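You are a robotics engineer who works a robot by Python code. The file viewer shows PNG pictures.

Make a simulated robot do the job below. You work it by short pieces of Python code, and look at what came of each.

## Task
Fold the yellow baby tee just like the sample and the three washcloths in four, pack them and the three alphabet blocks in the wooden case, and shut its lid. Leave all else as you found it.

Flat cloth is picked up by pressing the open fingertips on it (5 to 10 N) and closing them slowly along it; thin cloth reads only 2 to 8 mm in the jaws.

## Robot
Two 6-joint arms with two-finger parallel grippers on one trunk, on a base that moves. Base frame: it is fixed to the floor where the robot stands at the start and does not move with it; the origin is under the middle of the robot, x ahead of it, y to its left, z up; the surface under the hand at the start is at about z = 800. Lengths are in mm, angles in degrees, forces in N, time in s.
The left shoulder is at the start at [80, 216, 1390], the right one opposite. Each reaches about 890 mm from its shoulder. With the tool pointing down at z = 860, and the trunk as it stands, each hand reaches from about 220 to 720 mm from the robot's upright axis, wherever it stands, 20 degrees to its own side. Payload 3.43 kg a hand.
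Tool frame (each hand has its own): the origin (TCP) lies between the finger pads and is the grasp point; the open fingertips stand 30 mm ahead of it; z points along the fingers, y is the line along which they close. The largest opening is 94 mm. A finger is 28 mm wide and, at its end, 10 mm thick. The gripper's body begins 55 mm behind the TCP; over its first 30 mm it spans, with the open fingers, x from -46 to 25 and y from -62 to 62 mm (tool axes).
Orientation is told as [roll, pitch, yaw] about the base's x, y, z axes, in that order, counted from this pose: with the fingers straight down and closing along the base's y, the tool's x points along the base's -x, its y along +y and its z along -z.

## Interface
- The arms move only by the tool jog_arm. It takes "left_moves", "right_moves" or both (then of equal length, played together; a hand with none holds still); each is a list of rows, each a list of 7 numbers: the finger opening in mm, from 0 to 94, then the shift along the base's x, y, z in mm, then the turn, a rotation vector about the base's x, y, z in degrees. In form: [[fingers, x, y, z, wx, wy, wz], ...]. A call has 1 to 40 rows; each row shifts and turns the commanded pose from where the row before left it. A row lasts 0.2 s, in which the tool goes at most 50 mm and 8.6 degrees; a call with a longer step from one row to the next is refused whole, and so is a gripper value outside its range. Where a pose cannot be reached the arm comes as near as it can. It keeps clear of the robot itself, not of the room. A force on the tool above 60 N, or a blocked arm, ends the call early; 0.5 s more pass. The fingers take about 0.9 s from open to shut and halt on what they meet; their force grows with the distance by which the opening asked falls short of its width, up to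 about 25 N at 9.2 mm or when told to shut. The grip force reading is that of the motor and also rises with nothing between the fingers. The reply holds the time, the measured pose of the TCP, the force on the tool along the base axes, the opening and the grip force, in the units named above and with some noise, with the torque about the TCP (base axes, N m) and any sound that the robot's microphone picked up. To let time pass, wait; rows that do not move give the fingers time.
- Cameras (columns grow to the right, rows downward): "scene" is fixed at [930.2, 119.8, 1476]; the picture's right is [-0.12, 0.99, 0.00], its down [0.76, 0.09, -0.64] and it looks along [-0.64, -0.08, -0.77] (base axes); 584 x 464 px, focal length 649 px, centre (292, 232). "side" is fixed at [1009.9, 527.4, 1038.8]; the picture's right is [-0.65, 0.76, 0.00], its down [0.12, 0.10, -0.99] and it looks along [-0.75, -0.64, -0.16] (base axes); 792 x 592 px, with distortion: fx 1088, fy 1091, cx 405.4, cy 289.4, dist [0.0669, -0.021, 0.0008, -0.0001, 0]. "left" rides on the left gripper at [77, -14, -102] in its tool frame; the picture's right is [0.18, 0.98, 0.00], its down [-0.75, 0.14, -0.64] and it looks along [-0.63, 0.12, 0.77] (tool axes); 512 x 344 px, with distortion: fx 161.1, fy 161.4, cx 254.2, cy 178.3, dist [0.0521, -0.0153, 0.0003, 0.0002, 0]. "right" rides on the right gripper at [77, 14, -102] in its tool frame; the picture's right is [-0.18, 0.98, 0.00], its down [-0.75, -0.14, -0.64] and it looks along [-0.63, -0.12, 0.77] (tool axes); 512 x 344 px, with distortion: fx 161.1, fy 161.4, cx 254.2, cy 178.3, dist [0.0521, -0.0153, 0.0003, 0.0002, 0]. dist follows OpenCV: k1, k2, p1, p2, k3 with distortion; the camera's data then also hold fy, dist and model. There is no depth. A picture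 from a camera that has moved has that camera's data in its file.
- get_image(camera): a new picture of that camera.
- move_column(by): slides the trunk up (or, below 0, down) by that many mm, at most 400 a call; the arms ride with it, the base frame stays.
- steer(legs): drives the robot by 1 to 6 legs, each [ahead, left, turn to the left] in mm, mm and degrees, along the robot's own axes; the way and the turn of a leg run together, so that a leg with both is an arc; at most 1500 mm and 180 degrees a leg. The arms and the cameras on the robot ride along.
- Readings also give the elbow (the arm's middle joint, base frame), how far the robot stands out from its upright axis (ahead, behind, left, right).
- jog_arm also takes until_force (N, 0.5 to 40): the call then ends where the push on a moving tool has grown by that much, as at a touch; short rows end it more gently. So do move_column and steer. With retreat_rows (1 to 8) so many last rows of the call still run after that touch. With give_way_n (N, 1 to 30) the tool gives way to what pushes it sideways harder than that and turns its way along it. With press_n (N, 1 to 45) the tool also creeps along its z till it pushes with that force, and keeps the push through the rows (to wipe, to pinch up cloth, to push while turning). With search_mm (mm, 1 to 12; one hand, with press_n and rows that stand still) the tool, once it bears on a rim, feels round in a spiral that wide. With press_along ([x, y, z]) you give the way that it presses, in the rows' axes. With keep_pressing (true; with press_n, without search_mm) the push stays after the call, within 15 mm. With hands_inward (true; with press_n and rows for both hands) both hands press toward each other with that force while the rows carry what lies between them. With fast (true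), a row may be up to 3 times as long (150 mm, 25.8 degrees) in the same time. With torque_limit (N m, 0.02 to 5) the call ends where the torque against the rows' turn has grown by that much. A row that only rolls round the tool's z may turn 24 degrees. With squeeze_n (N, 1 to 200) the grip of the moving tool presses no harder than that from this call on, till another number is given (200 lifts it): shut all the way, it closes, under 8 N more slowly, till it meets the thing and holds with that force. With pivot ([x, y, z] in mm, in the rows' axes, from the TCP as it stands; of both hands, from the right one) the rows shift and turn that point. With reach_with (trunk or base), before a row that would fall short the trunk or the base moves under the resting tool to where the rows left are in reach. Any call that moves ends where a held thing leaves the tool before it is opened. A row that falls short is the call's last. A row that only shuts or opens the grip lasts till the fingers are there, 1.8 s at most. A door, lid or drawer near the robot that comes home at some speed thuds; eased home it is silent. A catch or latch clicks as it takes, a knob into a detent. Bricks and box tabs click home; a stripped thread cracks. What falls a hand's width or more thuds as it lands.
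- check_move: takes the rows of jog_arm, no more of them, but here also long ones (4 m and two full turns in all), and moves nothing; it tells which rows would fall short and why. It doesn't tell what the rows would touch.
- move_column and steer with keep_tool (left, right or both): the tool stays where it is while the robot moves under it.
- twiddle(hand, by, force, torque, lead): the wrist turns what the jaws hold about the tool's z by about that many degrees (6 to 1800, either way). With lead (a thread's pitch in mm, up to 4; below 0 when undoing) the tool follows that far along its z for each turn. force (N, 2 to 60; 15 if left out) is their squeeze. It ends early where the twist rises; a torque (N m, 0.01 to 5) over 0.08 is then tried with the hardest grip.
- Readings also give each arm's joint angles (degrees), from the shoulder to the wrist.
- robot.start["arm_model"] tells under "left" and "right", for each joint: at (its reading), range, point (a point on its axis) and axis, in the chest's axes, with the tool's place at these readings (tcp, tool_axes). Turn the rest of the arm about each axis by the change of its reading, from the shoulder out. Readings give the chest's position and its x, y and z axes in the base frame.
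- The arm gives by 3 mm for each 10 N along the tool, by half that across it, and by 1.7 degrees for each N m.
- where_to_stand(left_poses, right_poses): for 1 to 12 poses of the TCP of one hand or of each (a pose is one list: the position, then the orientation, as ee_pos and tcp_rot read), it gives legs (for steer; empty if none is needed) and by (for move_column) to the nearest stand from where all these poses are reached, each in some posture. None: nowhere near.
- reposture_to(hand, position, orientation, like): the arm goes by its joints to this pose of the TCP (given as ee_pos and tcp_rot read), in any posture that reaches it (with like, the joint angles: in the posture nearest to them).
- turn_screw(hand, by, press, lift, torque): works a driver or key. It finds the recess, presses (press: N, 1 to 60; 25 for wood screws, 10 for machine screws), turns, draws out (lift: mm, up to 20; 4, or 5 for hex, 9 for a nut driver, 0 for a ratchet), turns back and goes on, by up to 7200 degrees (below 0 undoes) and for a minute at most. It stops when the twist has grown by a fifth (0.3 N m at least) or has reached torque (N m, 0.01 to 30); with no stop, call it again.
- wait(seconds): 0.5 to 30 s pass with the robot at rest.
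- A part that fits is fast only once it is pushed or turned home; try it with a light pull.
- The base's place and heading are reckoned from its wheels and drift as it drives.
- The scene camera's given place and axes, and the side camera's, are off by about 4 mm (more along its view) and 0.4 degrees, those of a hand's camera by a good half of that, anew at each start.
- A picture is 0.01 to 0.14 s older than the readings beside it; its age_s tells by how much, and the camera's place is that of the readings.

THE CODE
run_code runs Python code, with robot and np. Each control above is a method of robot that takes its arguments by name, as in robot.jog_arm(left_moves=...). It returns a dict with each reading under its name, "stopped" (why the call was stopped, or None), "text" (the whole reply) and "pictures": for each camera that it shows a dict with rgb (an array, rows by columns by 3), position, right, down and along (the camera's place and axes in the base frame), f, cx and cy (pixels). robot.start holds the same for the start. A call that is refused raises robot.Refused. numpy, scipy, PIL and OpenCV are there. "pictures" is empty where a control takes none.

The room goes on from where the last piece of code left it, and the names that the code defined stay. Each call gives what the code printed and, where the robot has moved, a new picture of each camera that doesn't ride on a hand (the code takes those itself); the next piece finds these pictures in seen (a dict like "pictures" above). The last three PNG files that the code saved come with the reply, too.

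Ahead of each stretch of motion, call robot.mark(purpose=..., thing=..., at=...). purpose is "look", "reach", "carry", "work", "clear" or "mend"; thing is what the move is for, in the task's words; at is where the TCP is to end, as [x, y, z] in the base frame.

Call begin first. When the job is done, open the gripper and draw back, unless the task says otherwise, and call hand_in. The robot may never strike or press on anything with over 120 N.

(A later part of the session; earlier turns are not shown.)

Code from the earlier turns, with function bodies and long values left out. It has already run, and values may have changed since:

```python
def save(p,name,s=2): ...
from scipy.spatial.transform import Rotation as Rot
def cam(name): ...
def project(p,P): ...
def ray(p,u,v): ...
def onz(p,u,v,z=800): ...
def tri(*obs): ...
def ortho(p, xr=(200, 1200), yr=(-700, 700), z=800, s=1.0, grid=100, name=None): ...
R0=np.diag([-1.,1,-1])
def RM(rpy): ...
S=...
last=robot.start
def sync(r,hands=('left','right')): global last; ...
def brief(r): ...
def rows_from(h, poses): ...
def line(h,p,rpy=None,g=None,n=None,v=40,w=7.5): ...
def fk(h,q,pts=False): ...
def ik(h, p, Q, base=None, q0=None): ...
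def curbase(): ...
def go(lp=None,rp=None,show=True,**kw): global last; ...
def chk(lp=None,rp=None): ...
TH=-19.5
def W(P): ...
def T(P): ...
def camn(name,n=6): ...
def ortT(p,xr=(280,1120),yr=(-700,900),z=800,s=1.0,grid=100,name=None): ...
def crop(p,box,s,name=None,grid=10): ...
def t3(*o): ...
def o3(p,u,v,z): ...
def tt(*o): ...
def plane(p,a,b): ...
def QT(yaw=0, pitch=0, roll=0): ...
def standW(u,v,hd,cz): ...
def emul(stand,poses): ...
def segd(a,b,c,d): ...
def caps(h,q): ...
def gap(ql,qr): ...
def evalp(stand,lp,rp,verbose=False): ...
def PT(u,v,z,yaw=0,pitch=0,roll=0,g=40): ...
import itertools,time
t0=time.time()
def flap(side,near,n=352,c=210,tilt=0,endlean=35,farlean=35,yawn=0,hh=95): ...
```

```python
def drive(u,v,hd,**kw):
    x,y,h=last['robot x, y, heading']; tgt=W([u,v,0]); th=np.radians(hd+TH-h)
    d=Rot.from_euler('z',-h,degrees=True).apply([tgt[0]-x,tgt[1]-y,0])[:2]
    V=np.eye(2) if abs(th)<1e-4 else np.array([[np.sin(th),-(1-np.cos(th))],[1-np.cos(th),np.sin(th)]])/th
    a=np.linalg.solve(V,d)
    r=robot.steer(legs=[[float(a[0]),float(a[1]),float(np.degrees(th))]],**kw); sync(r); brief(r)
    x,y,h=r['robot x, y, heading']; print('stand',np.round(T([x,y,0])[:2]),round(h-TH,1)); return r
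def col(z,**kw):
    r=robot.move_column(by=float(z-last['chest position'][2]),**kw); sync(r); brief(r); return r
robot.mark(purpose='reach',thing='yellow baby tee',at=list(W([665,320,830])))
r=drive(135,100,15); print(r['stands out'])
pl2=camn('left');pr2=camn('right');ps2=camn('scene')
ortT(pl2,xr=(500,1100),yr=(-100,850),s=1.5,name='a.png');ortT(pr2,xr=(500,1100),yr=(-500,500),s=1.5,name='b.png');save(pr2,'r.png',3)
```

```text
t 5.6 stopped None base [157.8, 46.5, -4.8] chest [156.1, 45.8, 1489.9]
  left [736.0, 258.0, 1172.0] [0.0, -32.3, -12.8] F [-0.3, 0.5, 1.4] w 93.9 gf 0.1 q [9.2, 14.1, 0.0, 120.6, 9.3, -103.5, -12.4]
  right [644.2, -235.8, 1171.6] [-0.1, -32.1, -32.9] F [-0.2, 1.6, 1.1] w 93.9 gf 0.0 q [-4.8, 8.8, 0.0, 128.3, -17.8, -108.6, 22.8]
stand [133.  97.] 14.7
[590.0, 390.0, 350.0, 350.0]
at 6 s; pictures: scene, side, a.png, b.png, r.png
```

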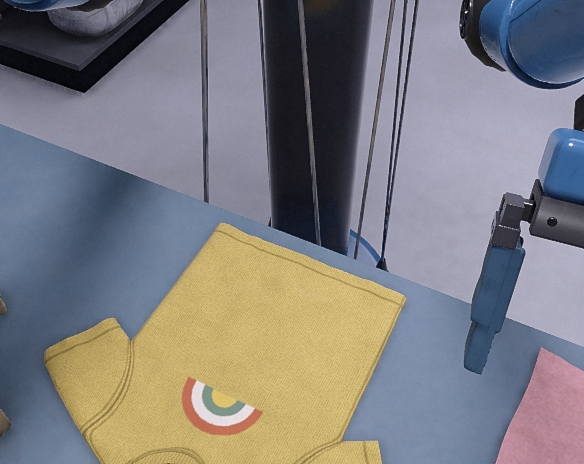

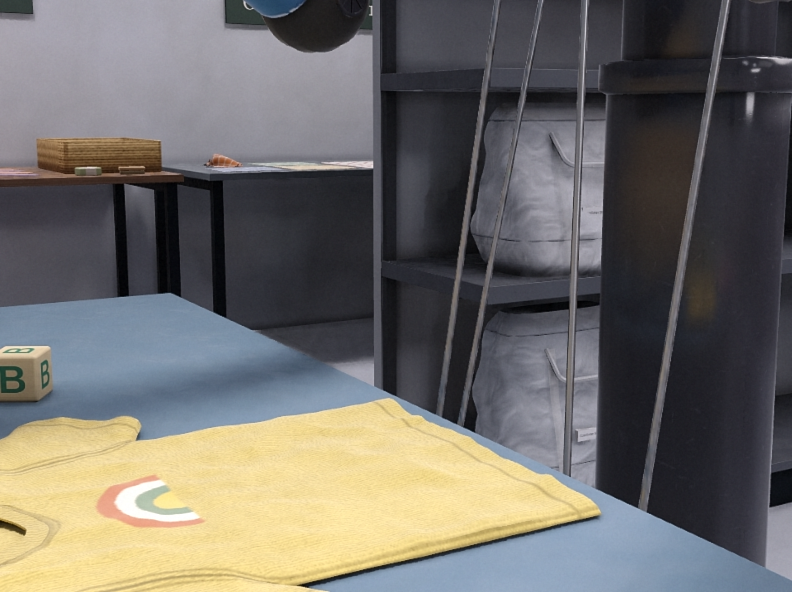

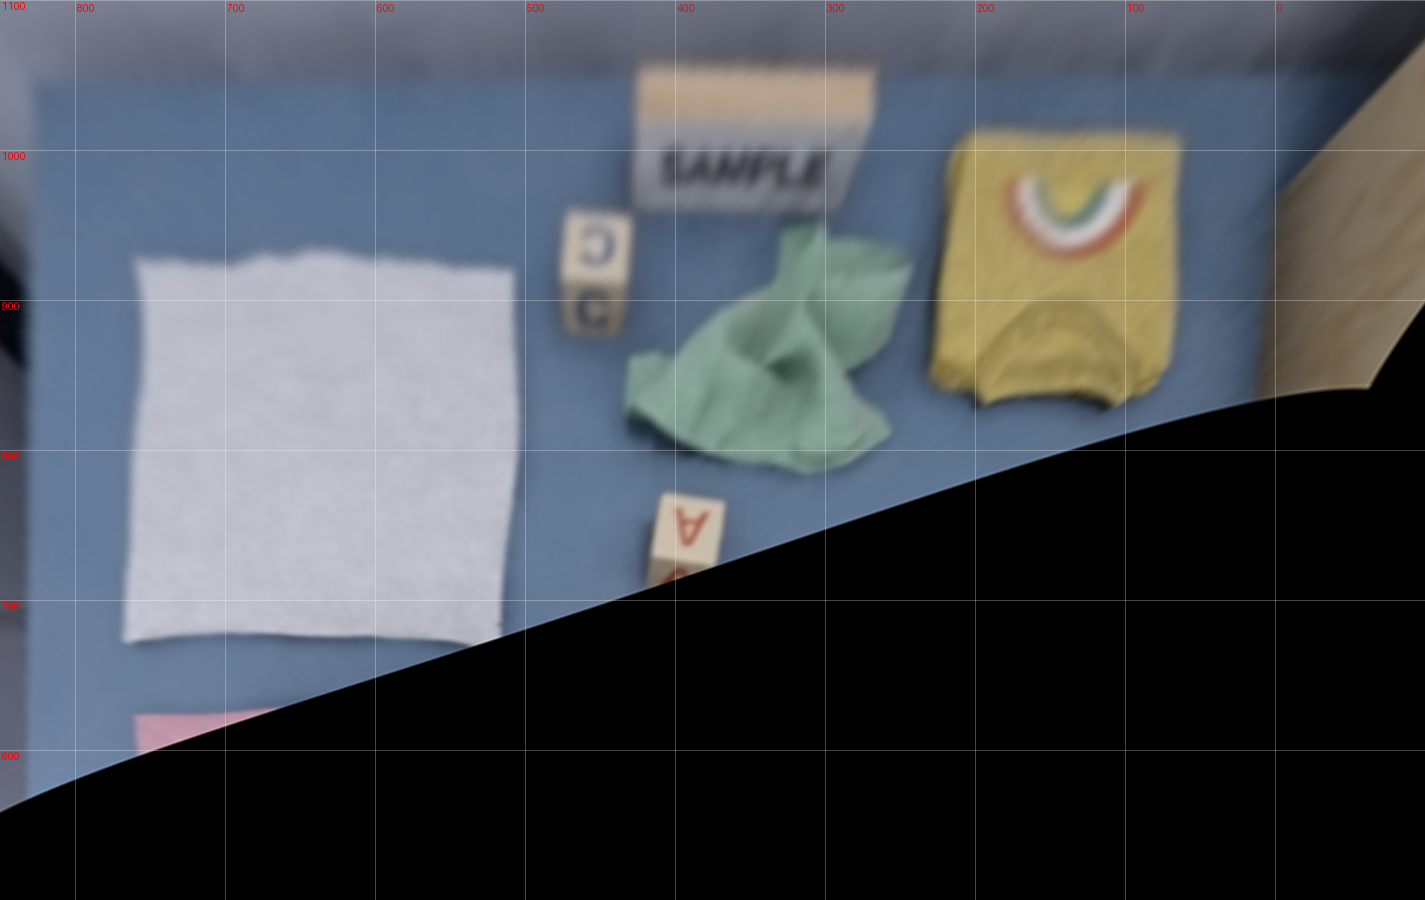

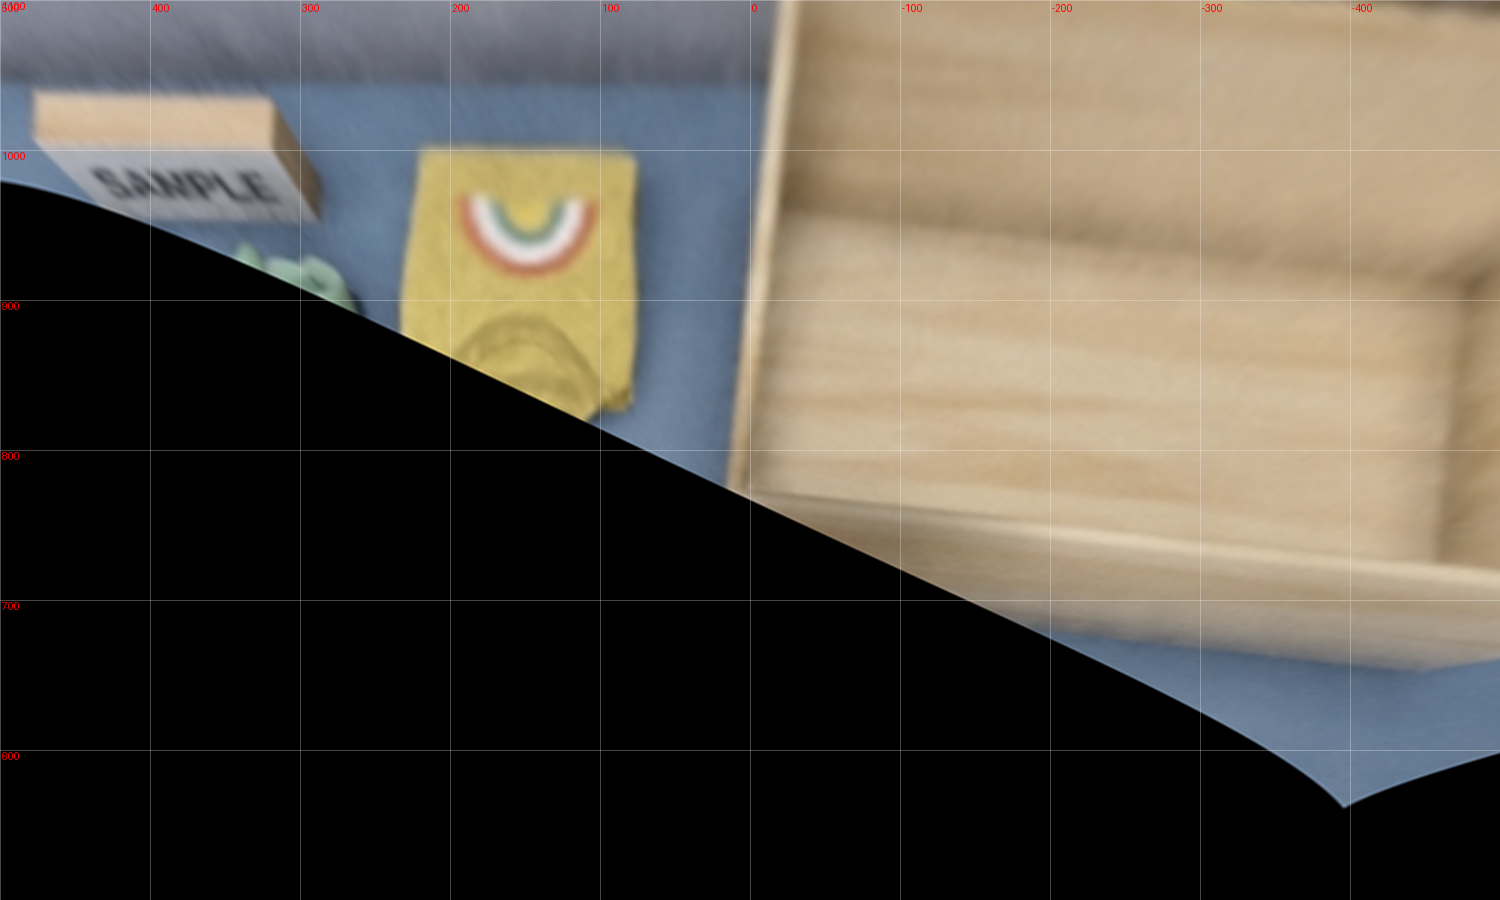

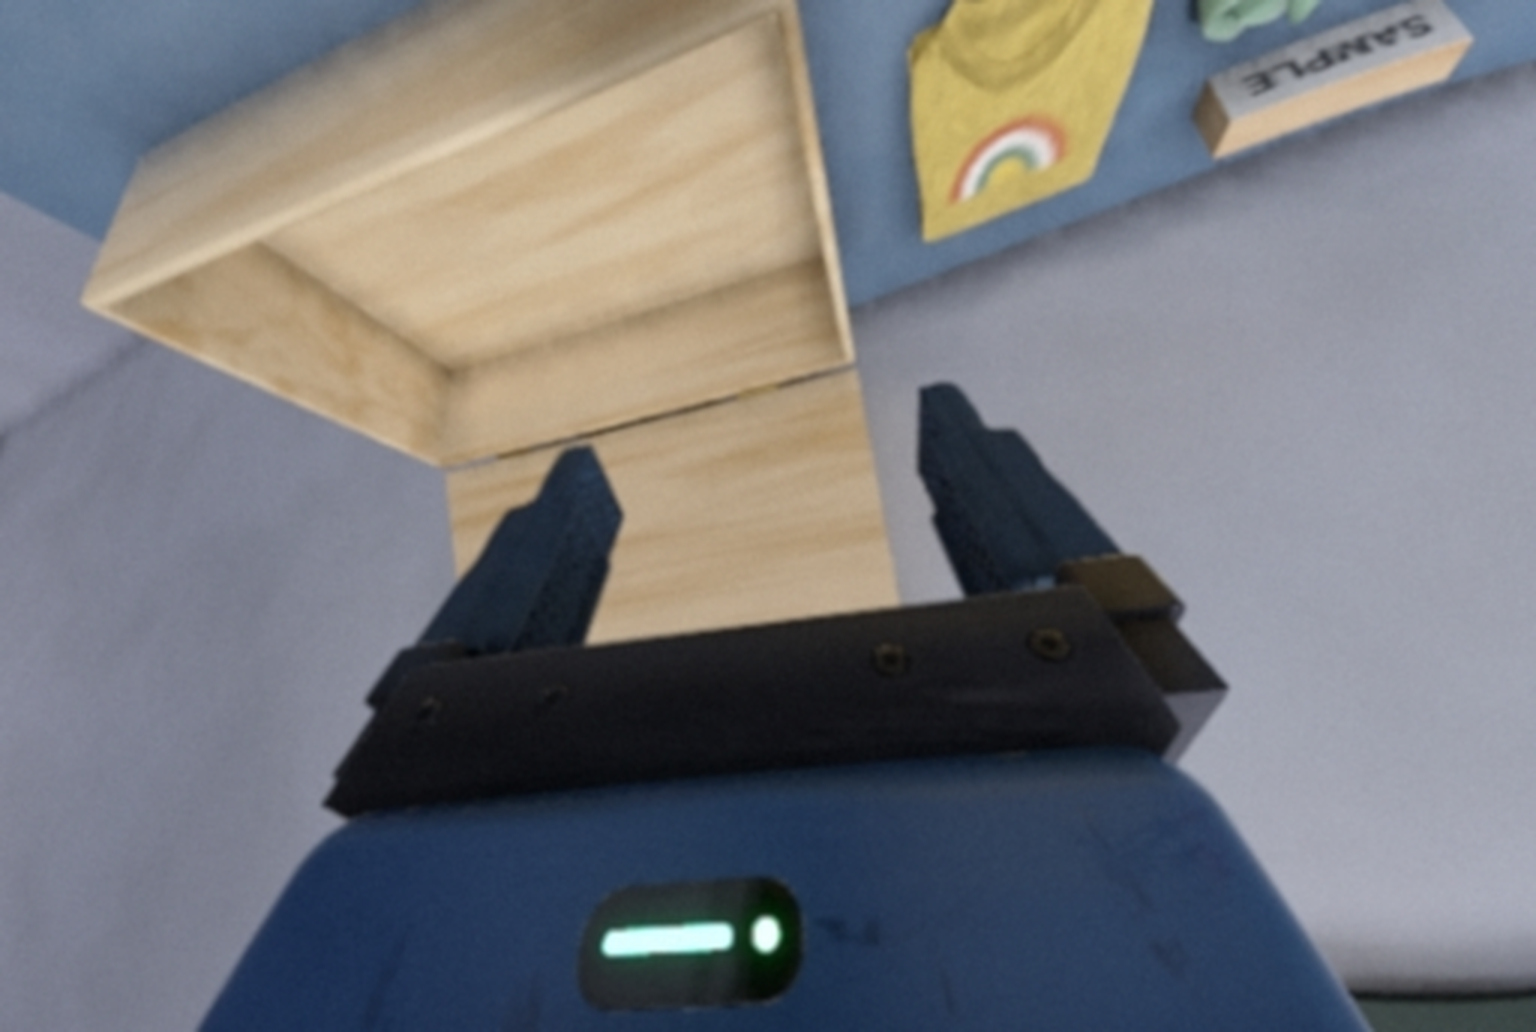

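```python
from scipy.interpolate import PchipInterpolator, CubicSpline
from scipy.spatial.transform import Slerp
def cur(h): return (S[h]['p'].copy(),S[h]['R'],S[h]['g'])
def dense(h,wps,start=None):
    w=[cur(h) if start is None else start]+list(wps)
    P=np.array([x[0] for x in w]); Rs=Rot.concatenate([x[1] for x in w]); G=[x[2] for x in w]
    return P,Rs,G
def paths(lw=None,rw=None,v=40,w=7.5,ease=True,ls=None,rs=None):
    # smooth path(s) through waypoints; both hands pass waypoint k at the same time
    D={h:dense(h,x,s) for h,x,s in(('left',lw,ls),('right',rw,rs)) if x is not None}
    K=len(next(iter(D.values()))[0]); seg=np.full(K-1,.05)
    for P,Rs,G in D.values():
        assert len(P)==K
        seg=np.maximum(seg,np.maximum(np.linalg.norm(np.diff(P,axis=0),axis=1)/v,np.degrees((Rs[1:]*Rs[:-1].inv()).magnitude())/w))
    tk=np.r_[0,np.cumsum(seg)]; n=max(1,int(np.ceil(tk[-1]))+(1 if ease and tk[-1]>2 else 0))
    while True:
        s=np.arange(1,n+1)/n
        if ease and n>3:
            wt=np.ones(n); wt[0]=.6; wt[-1]=.5; s=np.cumsum(wt)/wt.sum()
        ts=np.clip(s*tk[-1],0,tk[-1]); out={}; ok=True
        for h,(P,Rs,G) in D.items():
            pp=W(PchipInterpolator(tk,T(P))(ts)) if K>2 else P[0]+(P[1]-P[0])*s[:,None]
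            QQ=Slerp(tk,Rs)(ts); gg=np.interp(ts,tk,G)
            out[h]=[(pp[i],QQ[i],float(gg[i])) for i in range(n)]
            if np.linalg.norm(np.diff(np.vstack([P[:1],pp]),axis=0),axis=1).max()>49: ok=False
            Qa=Rot.concatenate([Rs[0],QQ])
            if np.degrees((Qa[1:]*Qa[:-1].inv()).magnitude()).max()>8.4: ok=False
        if ok: break
        n+=1
    return out.get('left'),out.get('right')
def test(lp=None,rp=None,verbose=False,stand=None):
    n=max(len(x) for x in(lp,rp) if x is not None)
    a=lp or [cur('left')]*n; b=rp or [cur('right')]*n
    ql=last['left_joint angles'];qr=last['right_joint angles'];E=0;G=1e9;st=stand or curbase();bad=[]
    for i,(x,y) in enumerate(zip(a,b)):
        ql,e1=ik('left',x[0],x[1],st,ql); qr,e2=ik('right',y[0],y[1],st,qr); g=gap(ql,qr)
        if verbose: print('  ',i,np.round(ql),round(e1),np.round(qr),round(e2),round(g))
        if max(e1,e2)>2: bad.append((i,round(e1),round(e2)))
        E=max(E,e1,e2);G=min(G,g)
    print('rows',n,'ik err',round(E,1),'gap',round(G),bad)
    return E<4 and G>8
def pT(h): return np.round(T(S[h]['p']),1)
r=col(1420)
lp,rp=paths([PT(690,335,985,-40,-15,g=60),PT(657,315,885,-65,g=42)],[PT(650,70,985,35,-15,g=60),PT(657,105,885,65,g=42)])
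print(pT('left'),pT('right'))
if test(lp,rp):
    r=go(lp,rp)
    pl=camn('left');pr=camn('right')
    ortT(pl,xr=(520,860),yr=(50,480),s=3,grid=20,z=803,name='a.png');ortT(pr,xr=(520,860),yr=(-50,380),s=3,grid=20,z=803,name='b.png')
```

```text
t 7.0 stopped None base [161.0, 48.3, -5.0] chest [159.3, 46.3, 1419.9]
  left [738.7, 258.5, 1101.6] [-0.1, -32.2, -12.8] F [0.5, 0.4, -0.5] w 93.9 gf 0.0 q [9.2, 14.2, 0.0, 120.6, 9.4, -103.6, -12.4]
  right [646.7, -235.5, 1101.5] [-0.2, -32.0, -32.9] F [-2.5, 1.1, 0.8] w 93.9 gf 0.1 q [-4.7, 8.8, 0.0, 128.4, -17.8, -108.7, 22.8]
[ 610.   490.3 1101.6] [ 688.2   -6.1 1101.5]
rows 13 ik err 0.0 gap 82 []
t 10.5 stopped None base [161.0, 48.3, -5.0] chest [159.0, 46.3, 1420.0]
  left [724.0, 76.9, 884.6] [0.0, 0.1, -84.5] F [0.0, -1.4, 1.7] w 43.8 gf 0.0 q [-16.0, 23.8, 0.0, 70.3, -0.1, -94.2, -63.7]
  right [653.5, -120.7, 884.8] [0.1, 0.0, 45.6] F [0.3, -1.9, -1.7] w 40.8 gf 0.0 q [-12.0, 13.0, 0.0, 86.4, 0.0, -99.4, -38.4]
at 10 s; pictures: scene, side, a.png, b.png
```

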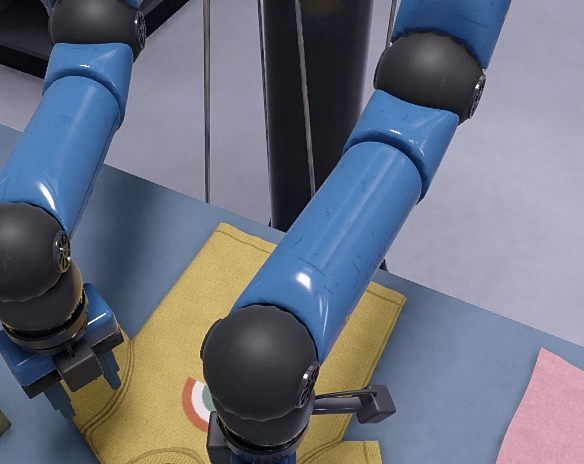

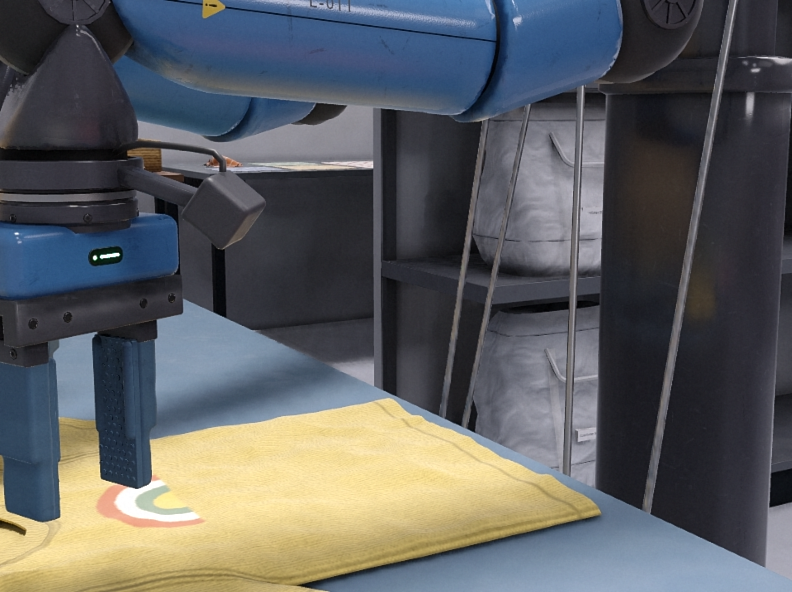

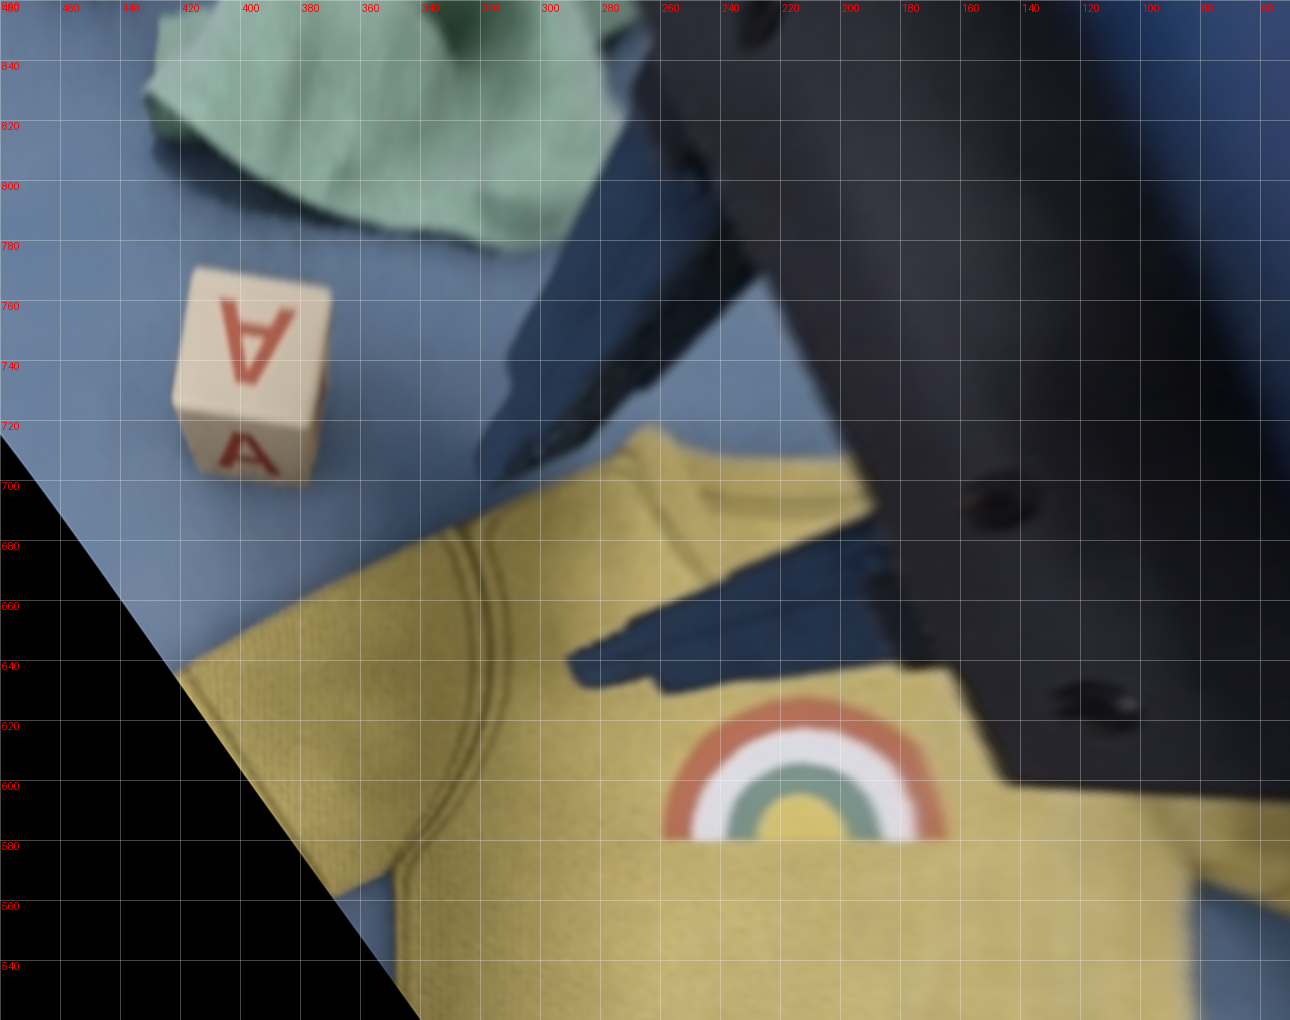

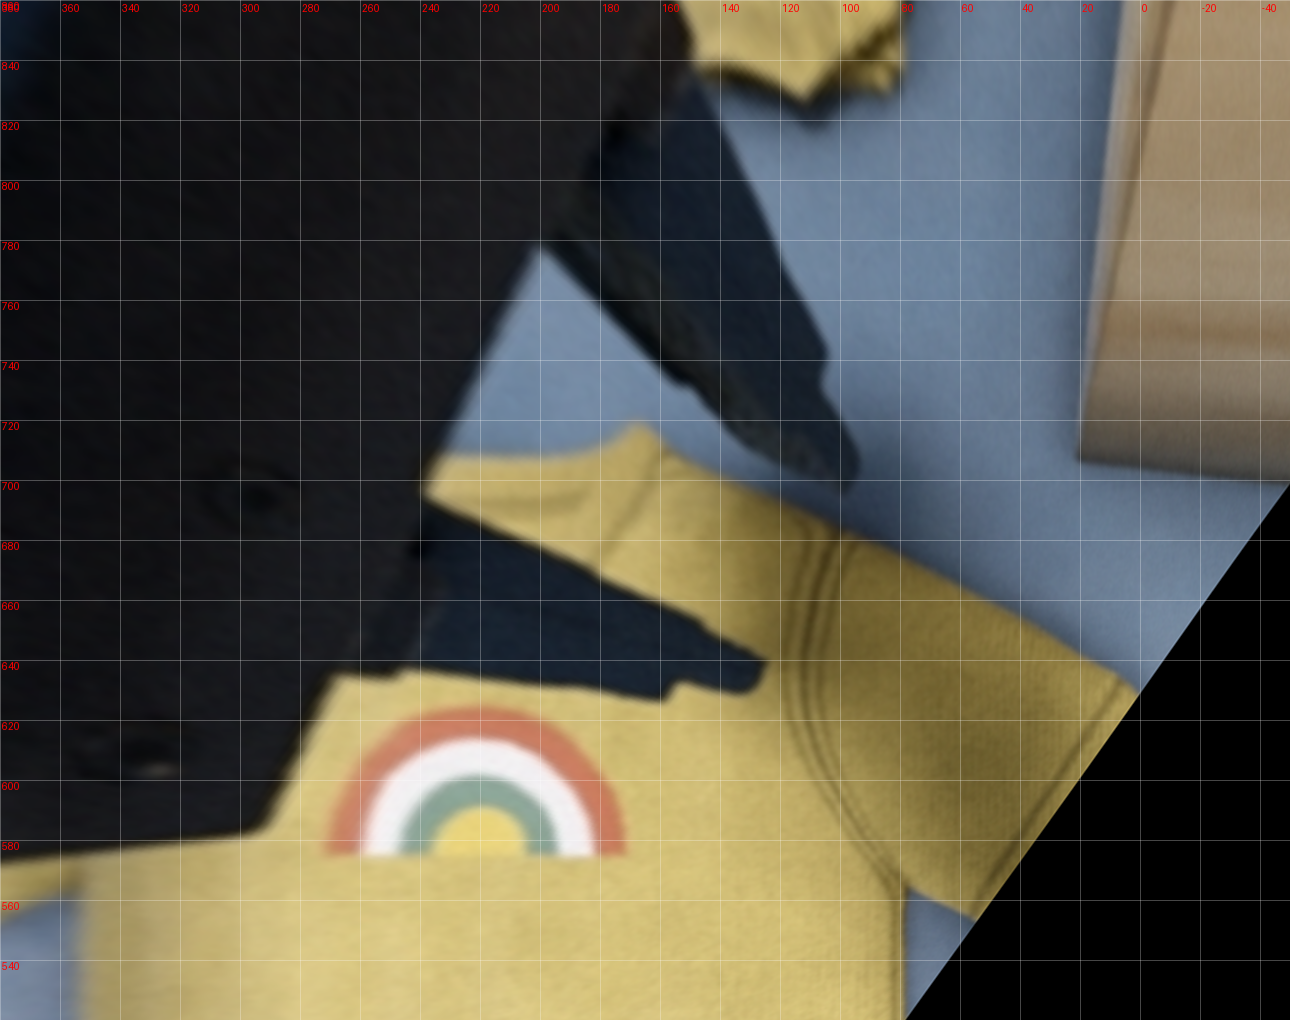

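```python
lp,rp=paths([PT(654,318,839,-65,g=42)],[PT(653,113,839,65,g=42)],v=22)
r=go(lp,rp)
r=go([cur('left')]*3,[cur('right')]*3,press_n=7); print(r['text'][:900])
save(camn('left',2),'l.png',2);save(camn('right',2),'r.png',2)
```

```text
t 12.3 stopped None base [161.0, 48.3, -5.0] chest [159.0, 46.2, 1420.0]
  left [721.4, 80.4, 839.2] [0.1, 0.1, -84.5] F [1.7, 0.1, 1.6] w 43.8 gf 0.1 q [-15.7, 24.2, 0.0, 61.7, -0.1, -85.8, -63.9]
  right [652.3, -111.8, 838.6] [0.0, 0.0, 45.5] F [-0.5, -0.1, 0.6] w 40.8 gf 0.1 q [-13.2, 13.1, 0.0, 77.8, 0.0, -91.0, -37.2]
t 14.0 stopped None base [161.0, 48.3, -5.0] chest [159.0, 46.2, 1420.0]
  left [721.9, 80.4, 835.2] [0.0, 0.1, -84.5] F [2.1, 0.7, 1.2] w 41.7 gf 0.1 q [-15.7, 24.5, 0.0, 60.4, -0.1, -84.9, -63.9]
  right [652.4, -111.8, 833.3] [0.1, 0.0, 45.5] F [-0.7, -1.7, -0.7] w 40.8 gf 0.0 q [-13.2, 13.3, 0.0, 76.7, 0.0, -90.0, -37.2]
t: 14.0
left_ee_pos: [721.9, 80.4, 835.2]
left_tcp_rot: [0.0, 0.1, -84.5]
left_wrist_force: [2.1, 0.7, 1.2]
left_mean force: [1.64, 0.57, 1.24]
left_moment: [0.01, 0.28, -0.05]
left_grip_width: 41.7
left_gripper_force: 0.1
left_joint angles: [-15.7, 24.5, 0.0, 60.4, -0.1, -84.9, -63.9]
left_elbow: [429.0, 190.0, 1106.0]
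right_ee_pos: [652.4, -111.8, 833.3]
right_tcp_rot: [0.1, 0.0, 45.5]
right_wrist_force: [-0.7, -1.7, -0.7]
right_mean force: [-0.69, -1.1, -0.33]
right_moment: [0.16, -0.08, -0.12]
right_grip_width: 40.8
right_gripper_force: 0.0
right_joint angles: [-13.2, 13.3, 0.0, 76.7, 0.0, -90.0, -37.2]
right_elbow: [338.0, -158.0, 1076.0]
left joints allow a turn about the tool's z of: [100.0, -230.0]
right joints allow a turn about the tool's z of: [210.0, -130.0]
trunk travel left (down, up): [-752.0, 88.0]
robot x, y, heading: [161.0, 48.3, -5.0]
stands out: [610.0, 390.0, 350.0,
at 14 s; pictures: scene, side, l.png, r.png
```

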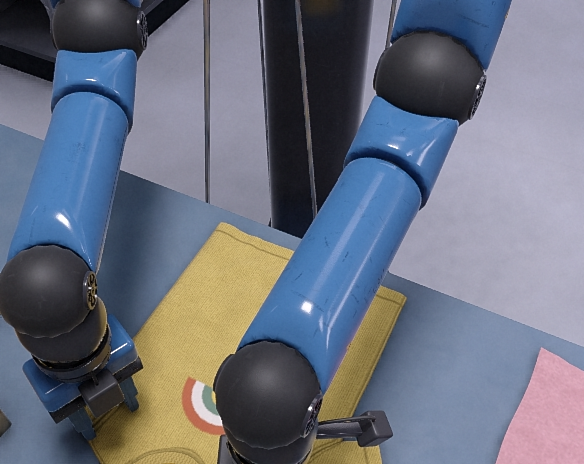

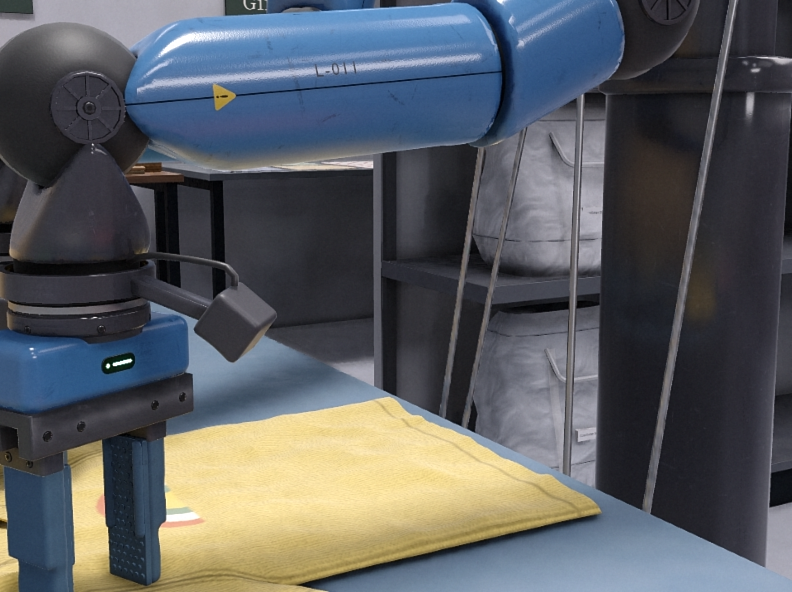

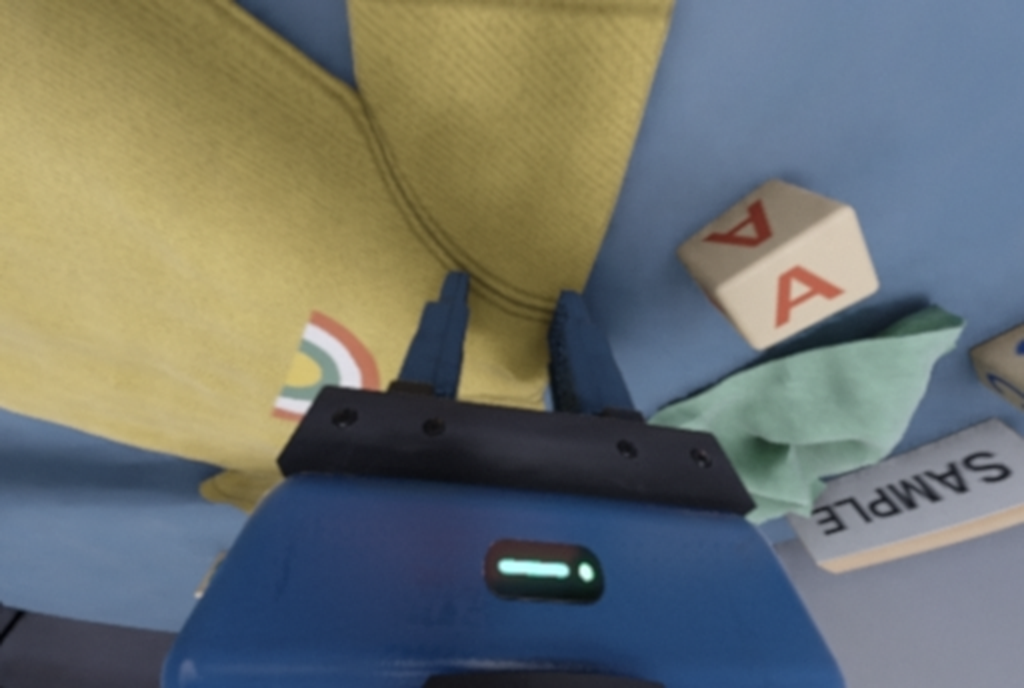

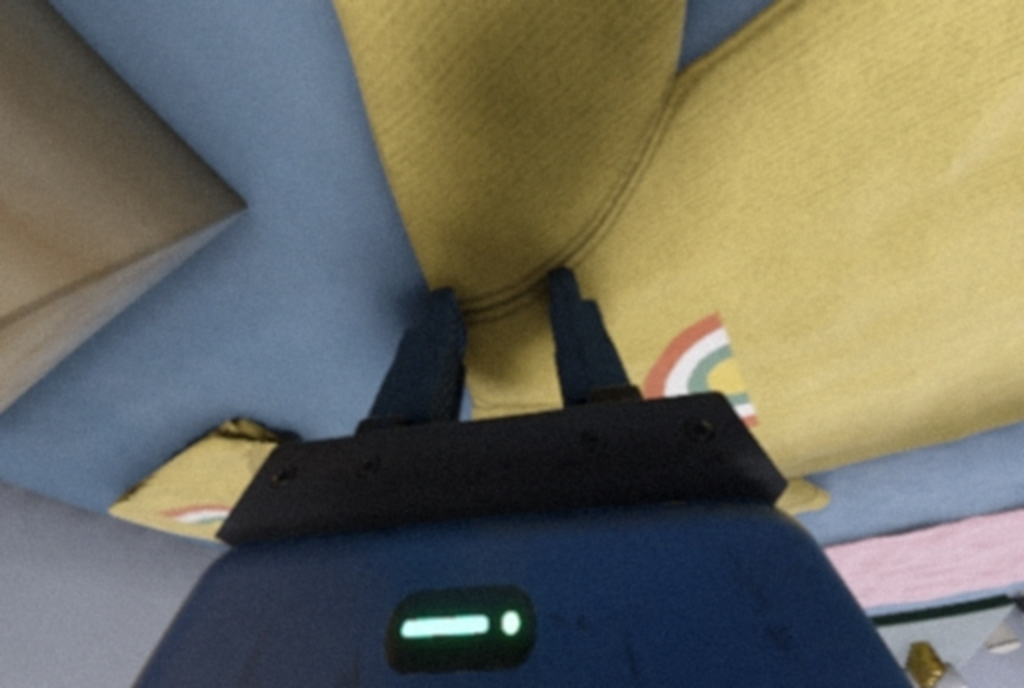

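```python
r=go([cur('left')]*7,[cur('right')]*7,press_n=7)
fl,fr=r['left_wrist_force'][2],r['right_wrist_force'][2]
if min(fl,fr)>3.5:
    G=[36,30,24,18,12,6,0,0]
    r=go([(S['left']['p'],S['left']['R'],g) for g in G],[(S['right']['p'],S['right']['R'],g) for g in G],press_n=7)
save(camn('left',2),'l.png',2);save(camn('right',2),'r.png',2)
```

```text
t 15.6 stopped None base [161.0, 48.3, -5.0] chest [157.3, 46.4, 1420.0]
  left [721.0, 80.9, 832.6] [0.0, 0.1, -84.5] F [2.1, 0.3, 6.5] w 41.7 gf 0.2 q [-15.6, 24.6, 0.0, 59.6, -0.1, -84.3, -64.0]
  right [652.5, -111.8, 831.9] [0.1, 0.0, 45.5] F [-1.0, -2.8, 7.1] w 40.8 gf 0.1 q [-13.1, 13.5, 0.0, 76.0, 0.1, -89.6, -37.3]
t 23.6 stopped None base [161.0, 48.3, -5.0] chest [157.5, 46.4, 1420.0]
  left [721.3, 80.3, 832.9] [0.2, -0.1, -84.5] F [-0.4, -2.0, 7.0] w 4.2 gf 24.9 q [-15.7, 24.5, 0.0, 59.8, 0.0, -84.2, -64.0]
  right [652.3, -110.8, 832.1] [0.0, -0.6, 45.5] F [1.0, 1.0, 6.9] w 6.6 gf 3.5 q [-13.1, 13.2, 0.0, 76.5, 0.4, -89.2, -37.2]
at 24 s; pictures: scene, side, l.png, r.png
```

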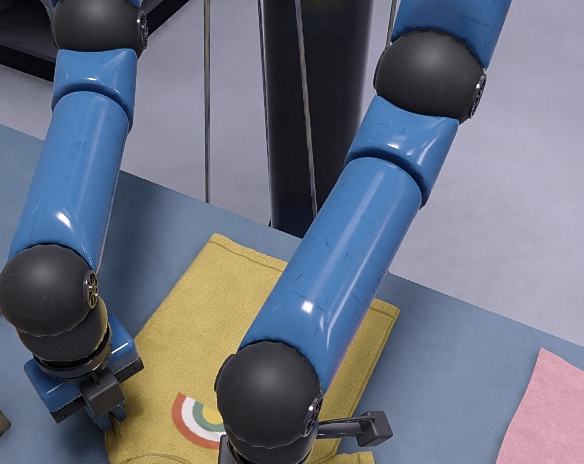

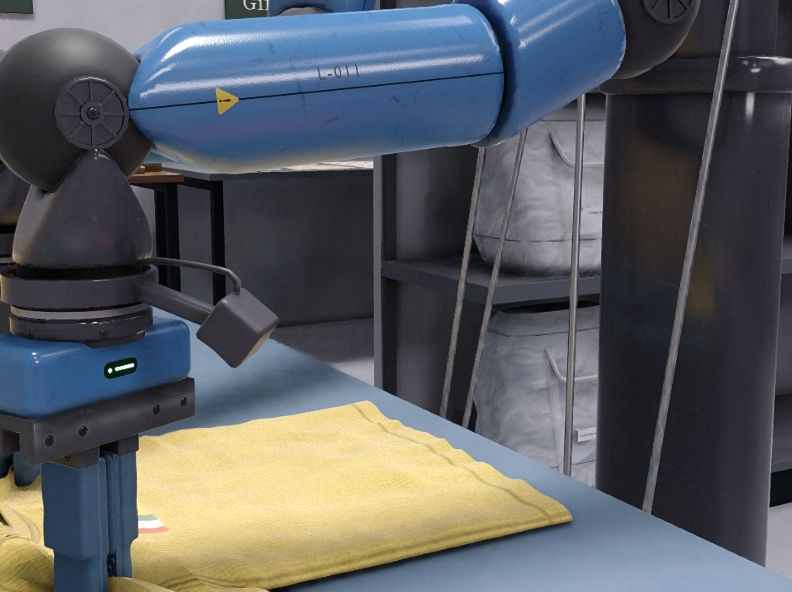

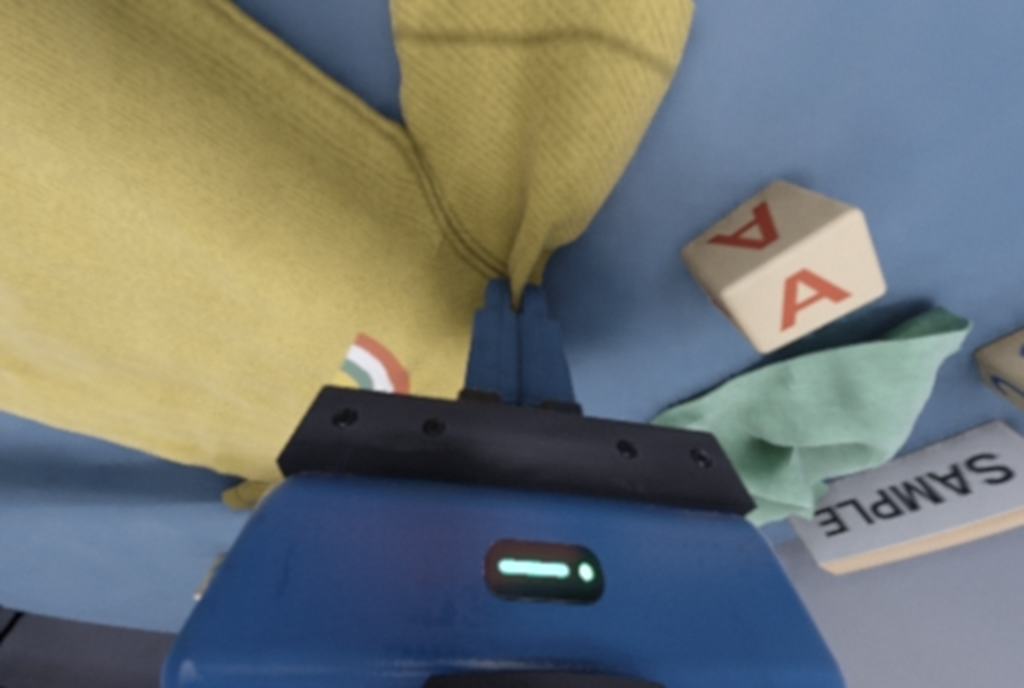

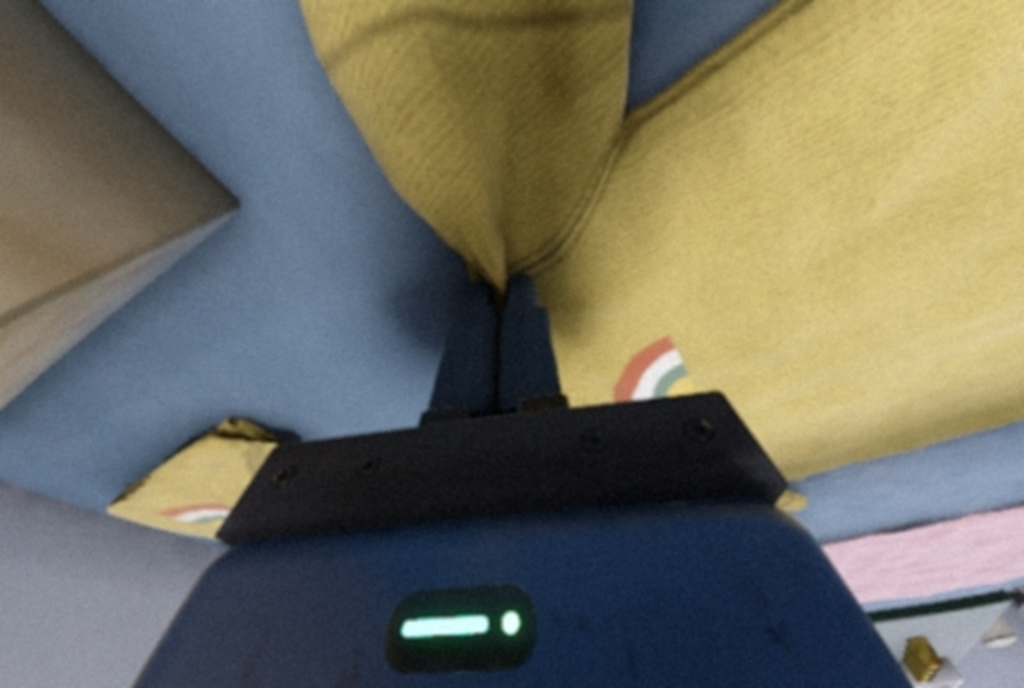

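```python
robot.mark(purpose='work',thing='yellow baby tee',at=list(W([745,311,1140])))
c=215
lp,rp=paths([PT(654,c+101,842,-65,g=0),PT(655,c+98,900,-68,-3,g=0),PT(680,c+96,1020,-75,-20,g=0),PT(745,c+96,1140,-80,-33,g=0)],
            [PT(653,c-101,842,65,g=0),PT(655,c-98,900,68,-3,g=0),PT(680,c-96,1020,75,-20,g=0),PT(745,c-96,1140,80,-33,g=0)],v=26)
lp=[(p,Q,0) for p,Q,g in lp]; rp=[(p,Q,0) for p,Q,g in rp]
if test(lp,rp):
    r=go(lp,rp)
    save(camn('left',2),'l.png',2);save(camn('right',2),'r.png',2)
```

```text
rows 14 ik err 0.0 gap 71 []
t 26.9 stopped None base [161.0, 48.3, -5.0] chest [159.3, 46.3, 1419.9]
  left [806.9, 44.9, 1137.1] [32.3, -5.4, -100.9] F [0.4, 0.2, -1.6] w 3.9 gf 25.0 q [-16.4, 30.5, 0.0, 101.1, -1.0, -99.0, -78.5]
  right [742.2, -137.6, 1136.2] [-32.5, -5.0, 61.7] F [1.6, 1.8, 0.5] w 3.9 gf 25.2 q [-15.2, 23.7, 0.0, 113.0, -16.9, -107.0, -59.1]
at 29 s; pictures: scene, side, l.png, r.png
```

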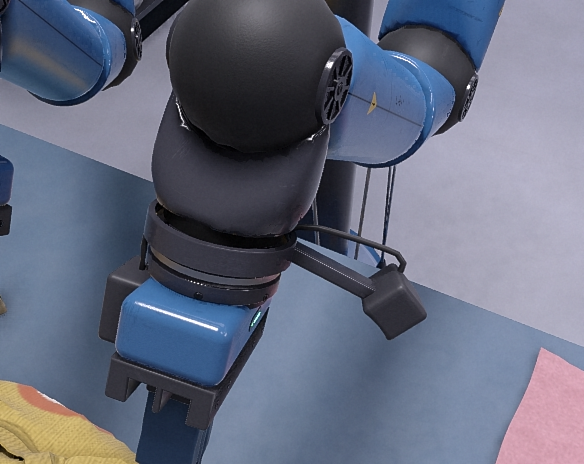

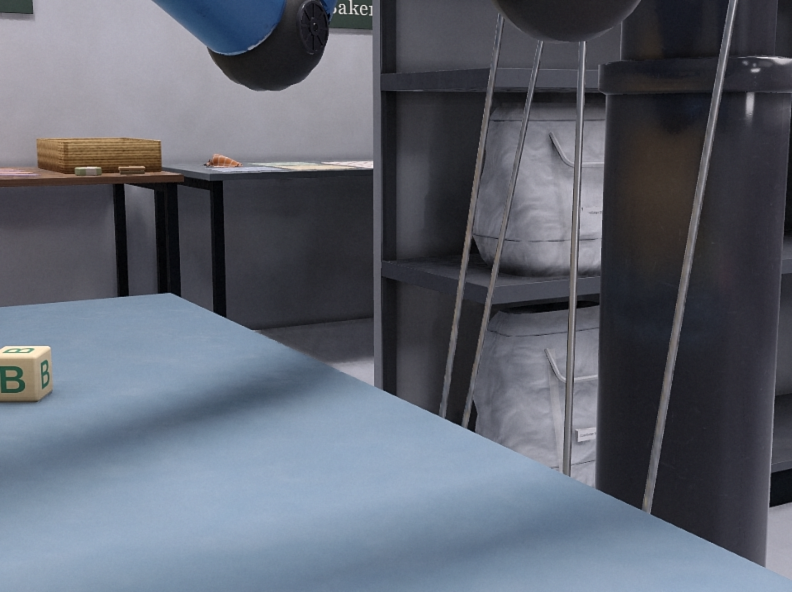

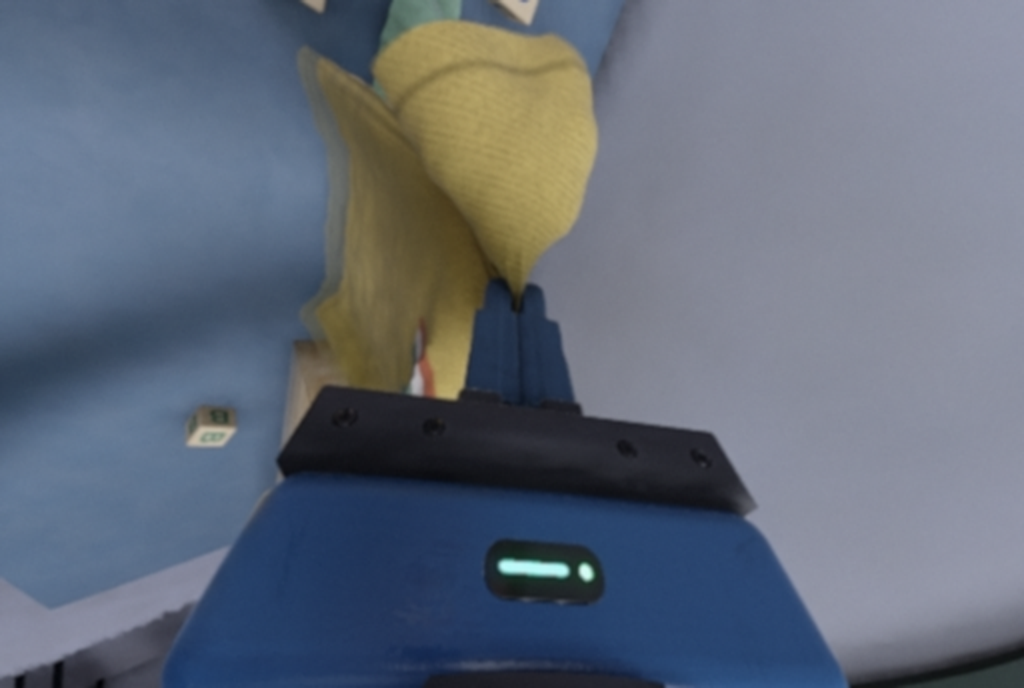

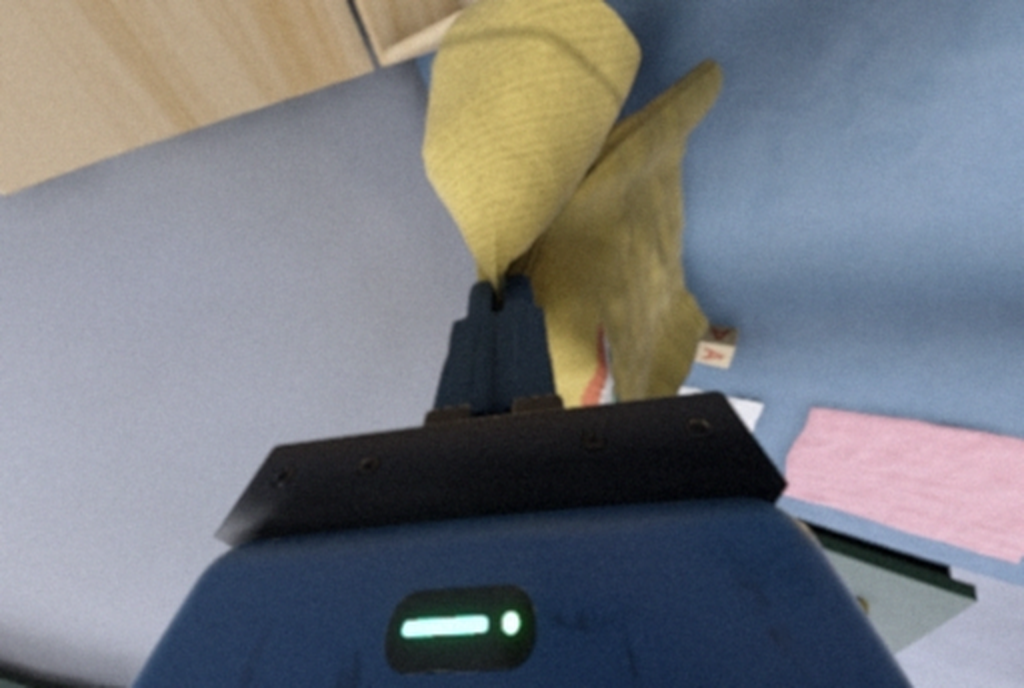

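```python
def TIP(u,v,z,yaw=0,pitch=0,roll=0,g=40):
    Q=QT(yaw,pitch,roll); return (W([u,v,z])-30*(Q.as_matrix()@R0)[:,2],Q,g)
def tipT(h): return np.round(T(S[h]['p']+30*(S[h]['R'].as_matrix()@R0)[:,2]),1)
c=218
robot.mark(purpose='work',thing='yellow baby tee',at=list(TIP(438,c+96,815,-72,-35)[0]))
K=[(728,1082,80,-33),(682,1048,80,-33),(570,935,76,-33),(470,838,72,-35),(438,815,70,-35)]
lp,rp=paths([TIP(u,c+96,z,-y,p,g=0) for u,z,y,p in K],[TIP(u,c-96,z,y,p,g=0) for u,z,y,p in K],v=24)
if test(lp,rp):
    r=go(lp,rp)
    save(camn('left',2),'l.png',2);save(camn('right',2),'r.png',2); print(tipT('left'),tipT('right'))
```

```text
rows 20 ik err 0.0 gap 70 []
t 33.3 stopped None base [161.0, 48.3, -5.0] chest [158.9, 46.1, 1420.0]
  left [501.7, 156.1, 836.6] [33.4, -11.1, -93.0] F [0.5, -0.4, -0.5] w 3.9 gf 25.2 q [-19.1, -32.0, 0.0, 112.6, -3.7, -45.7, -64.1]
  right [448.5, -30.4, 843.9] [-33.4, -10.3, 54.1] F [-0.2, 1.3, -0.1] w 3.9 gf 25.2 q [-62.3, -20.7, 0.0, 107.4, -34.5, -80.5, 10.6]
[438. 314. 815.] [450.  120.7 819.3]
at 34 s; pictures: scene, side, l.png, r.png
```

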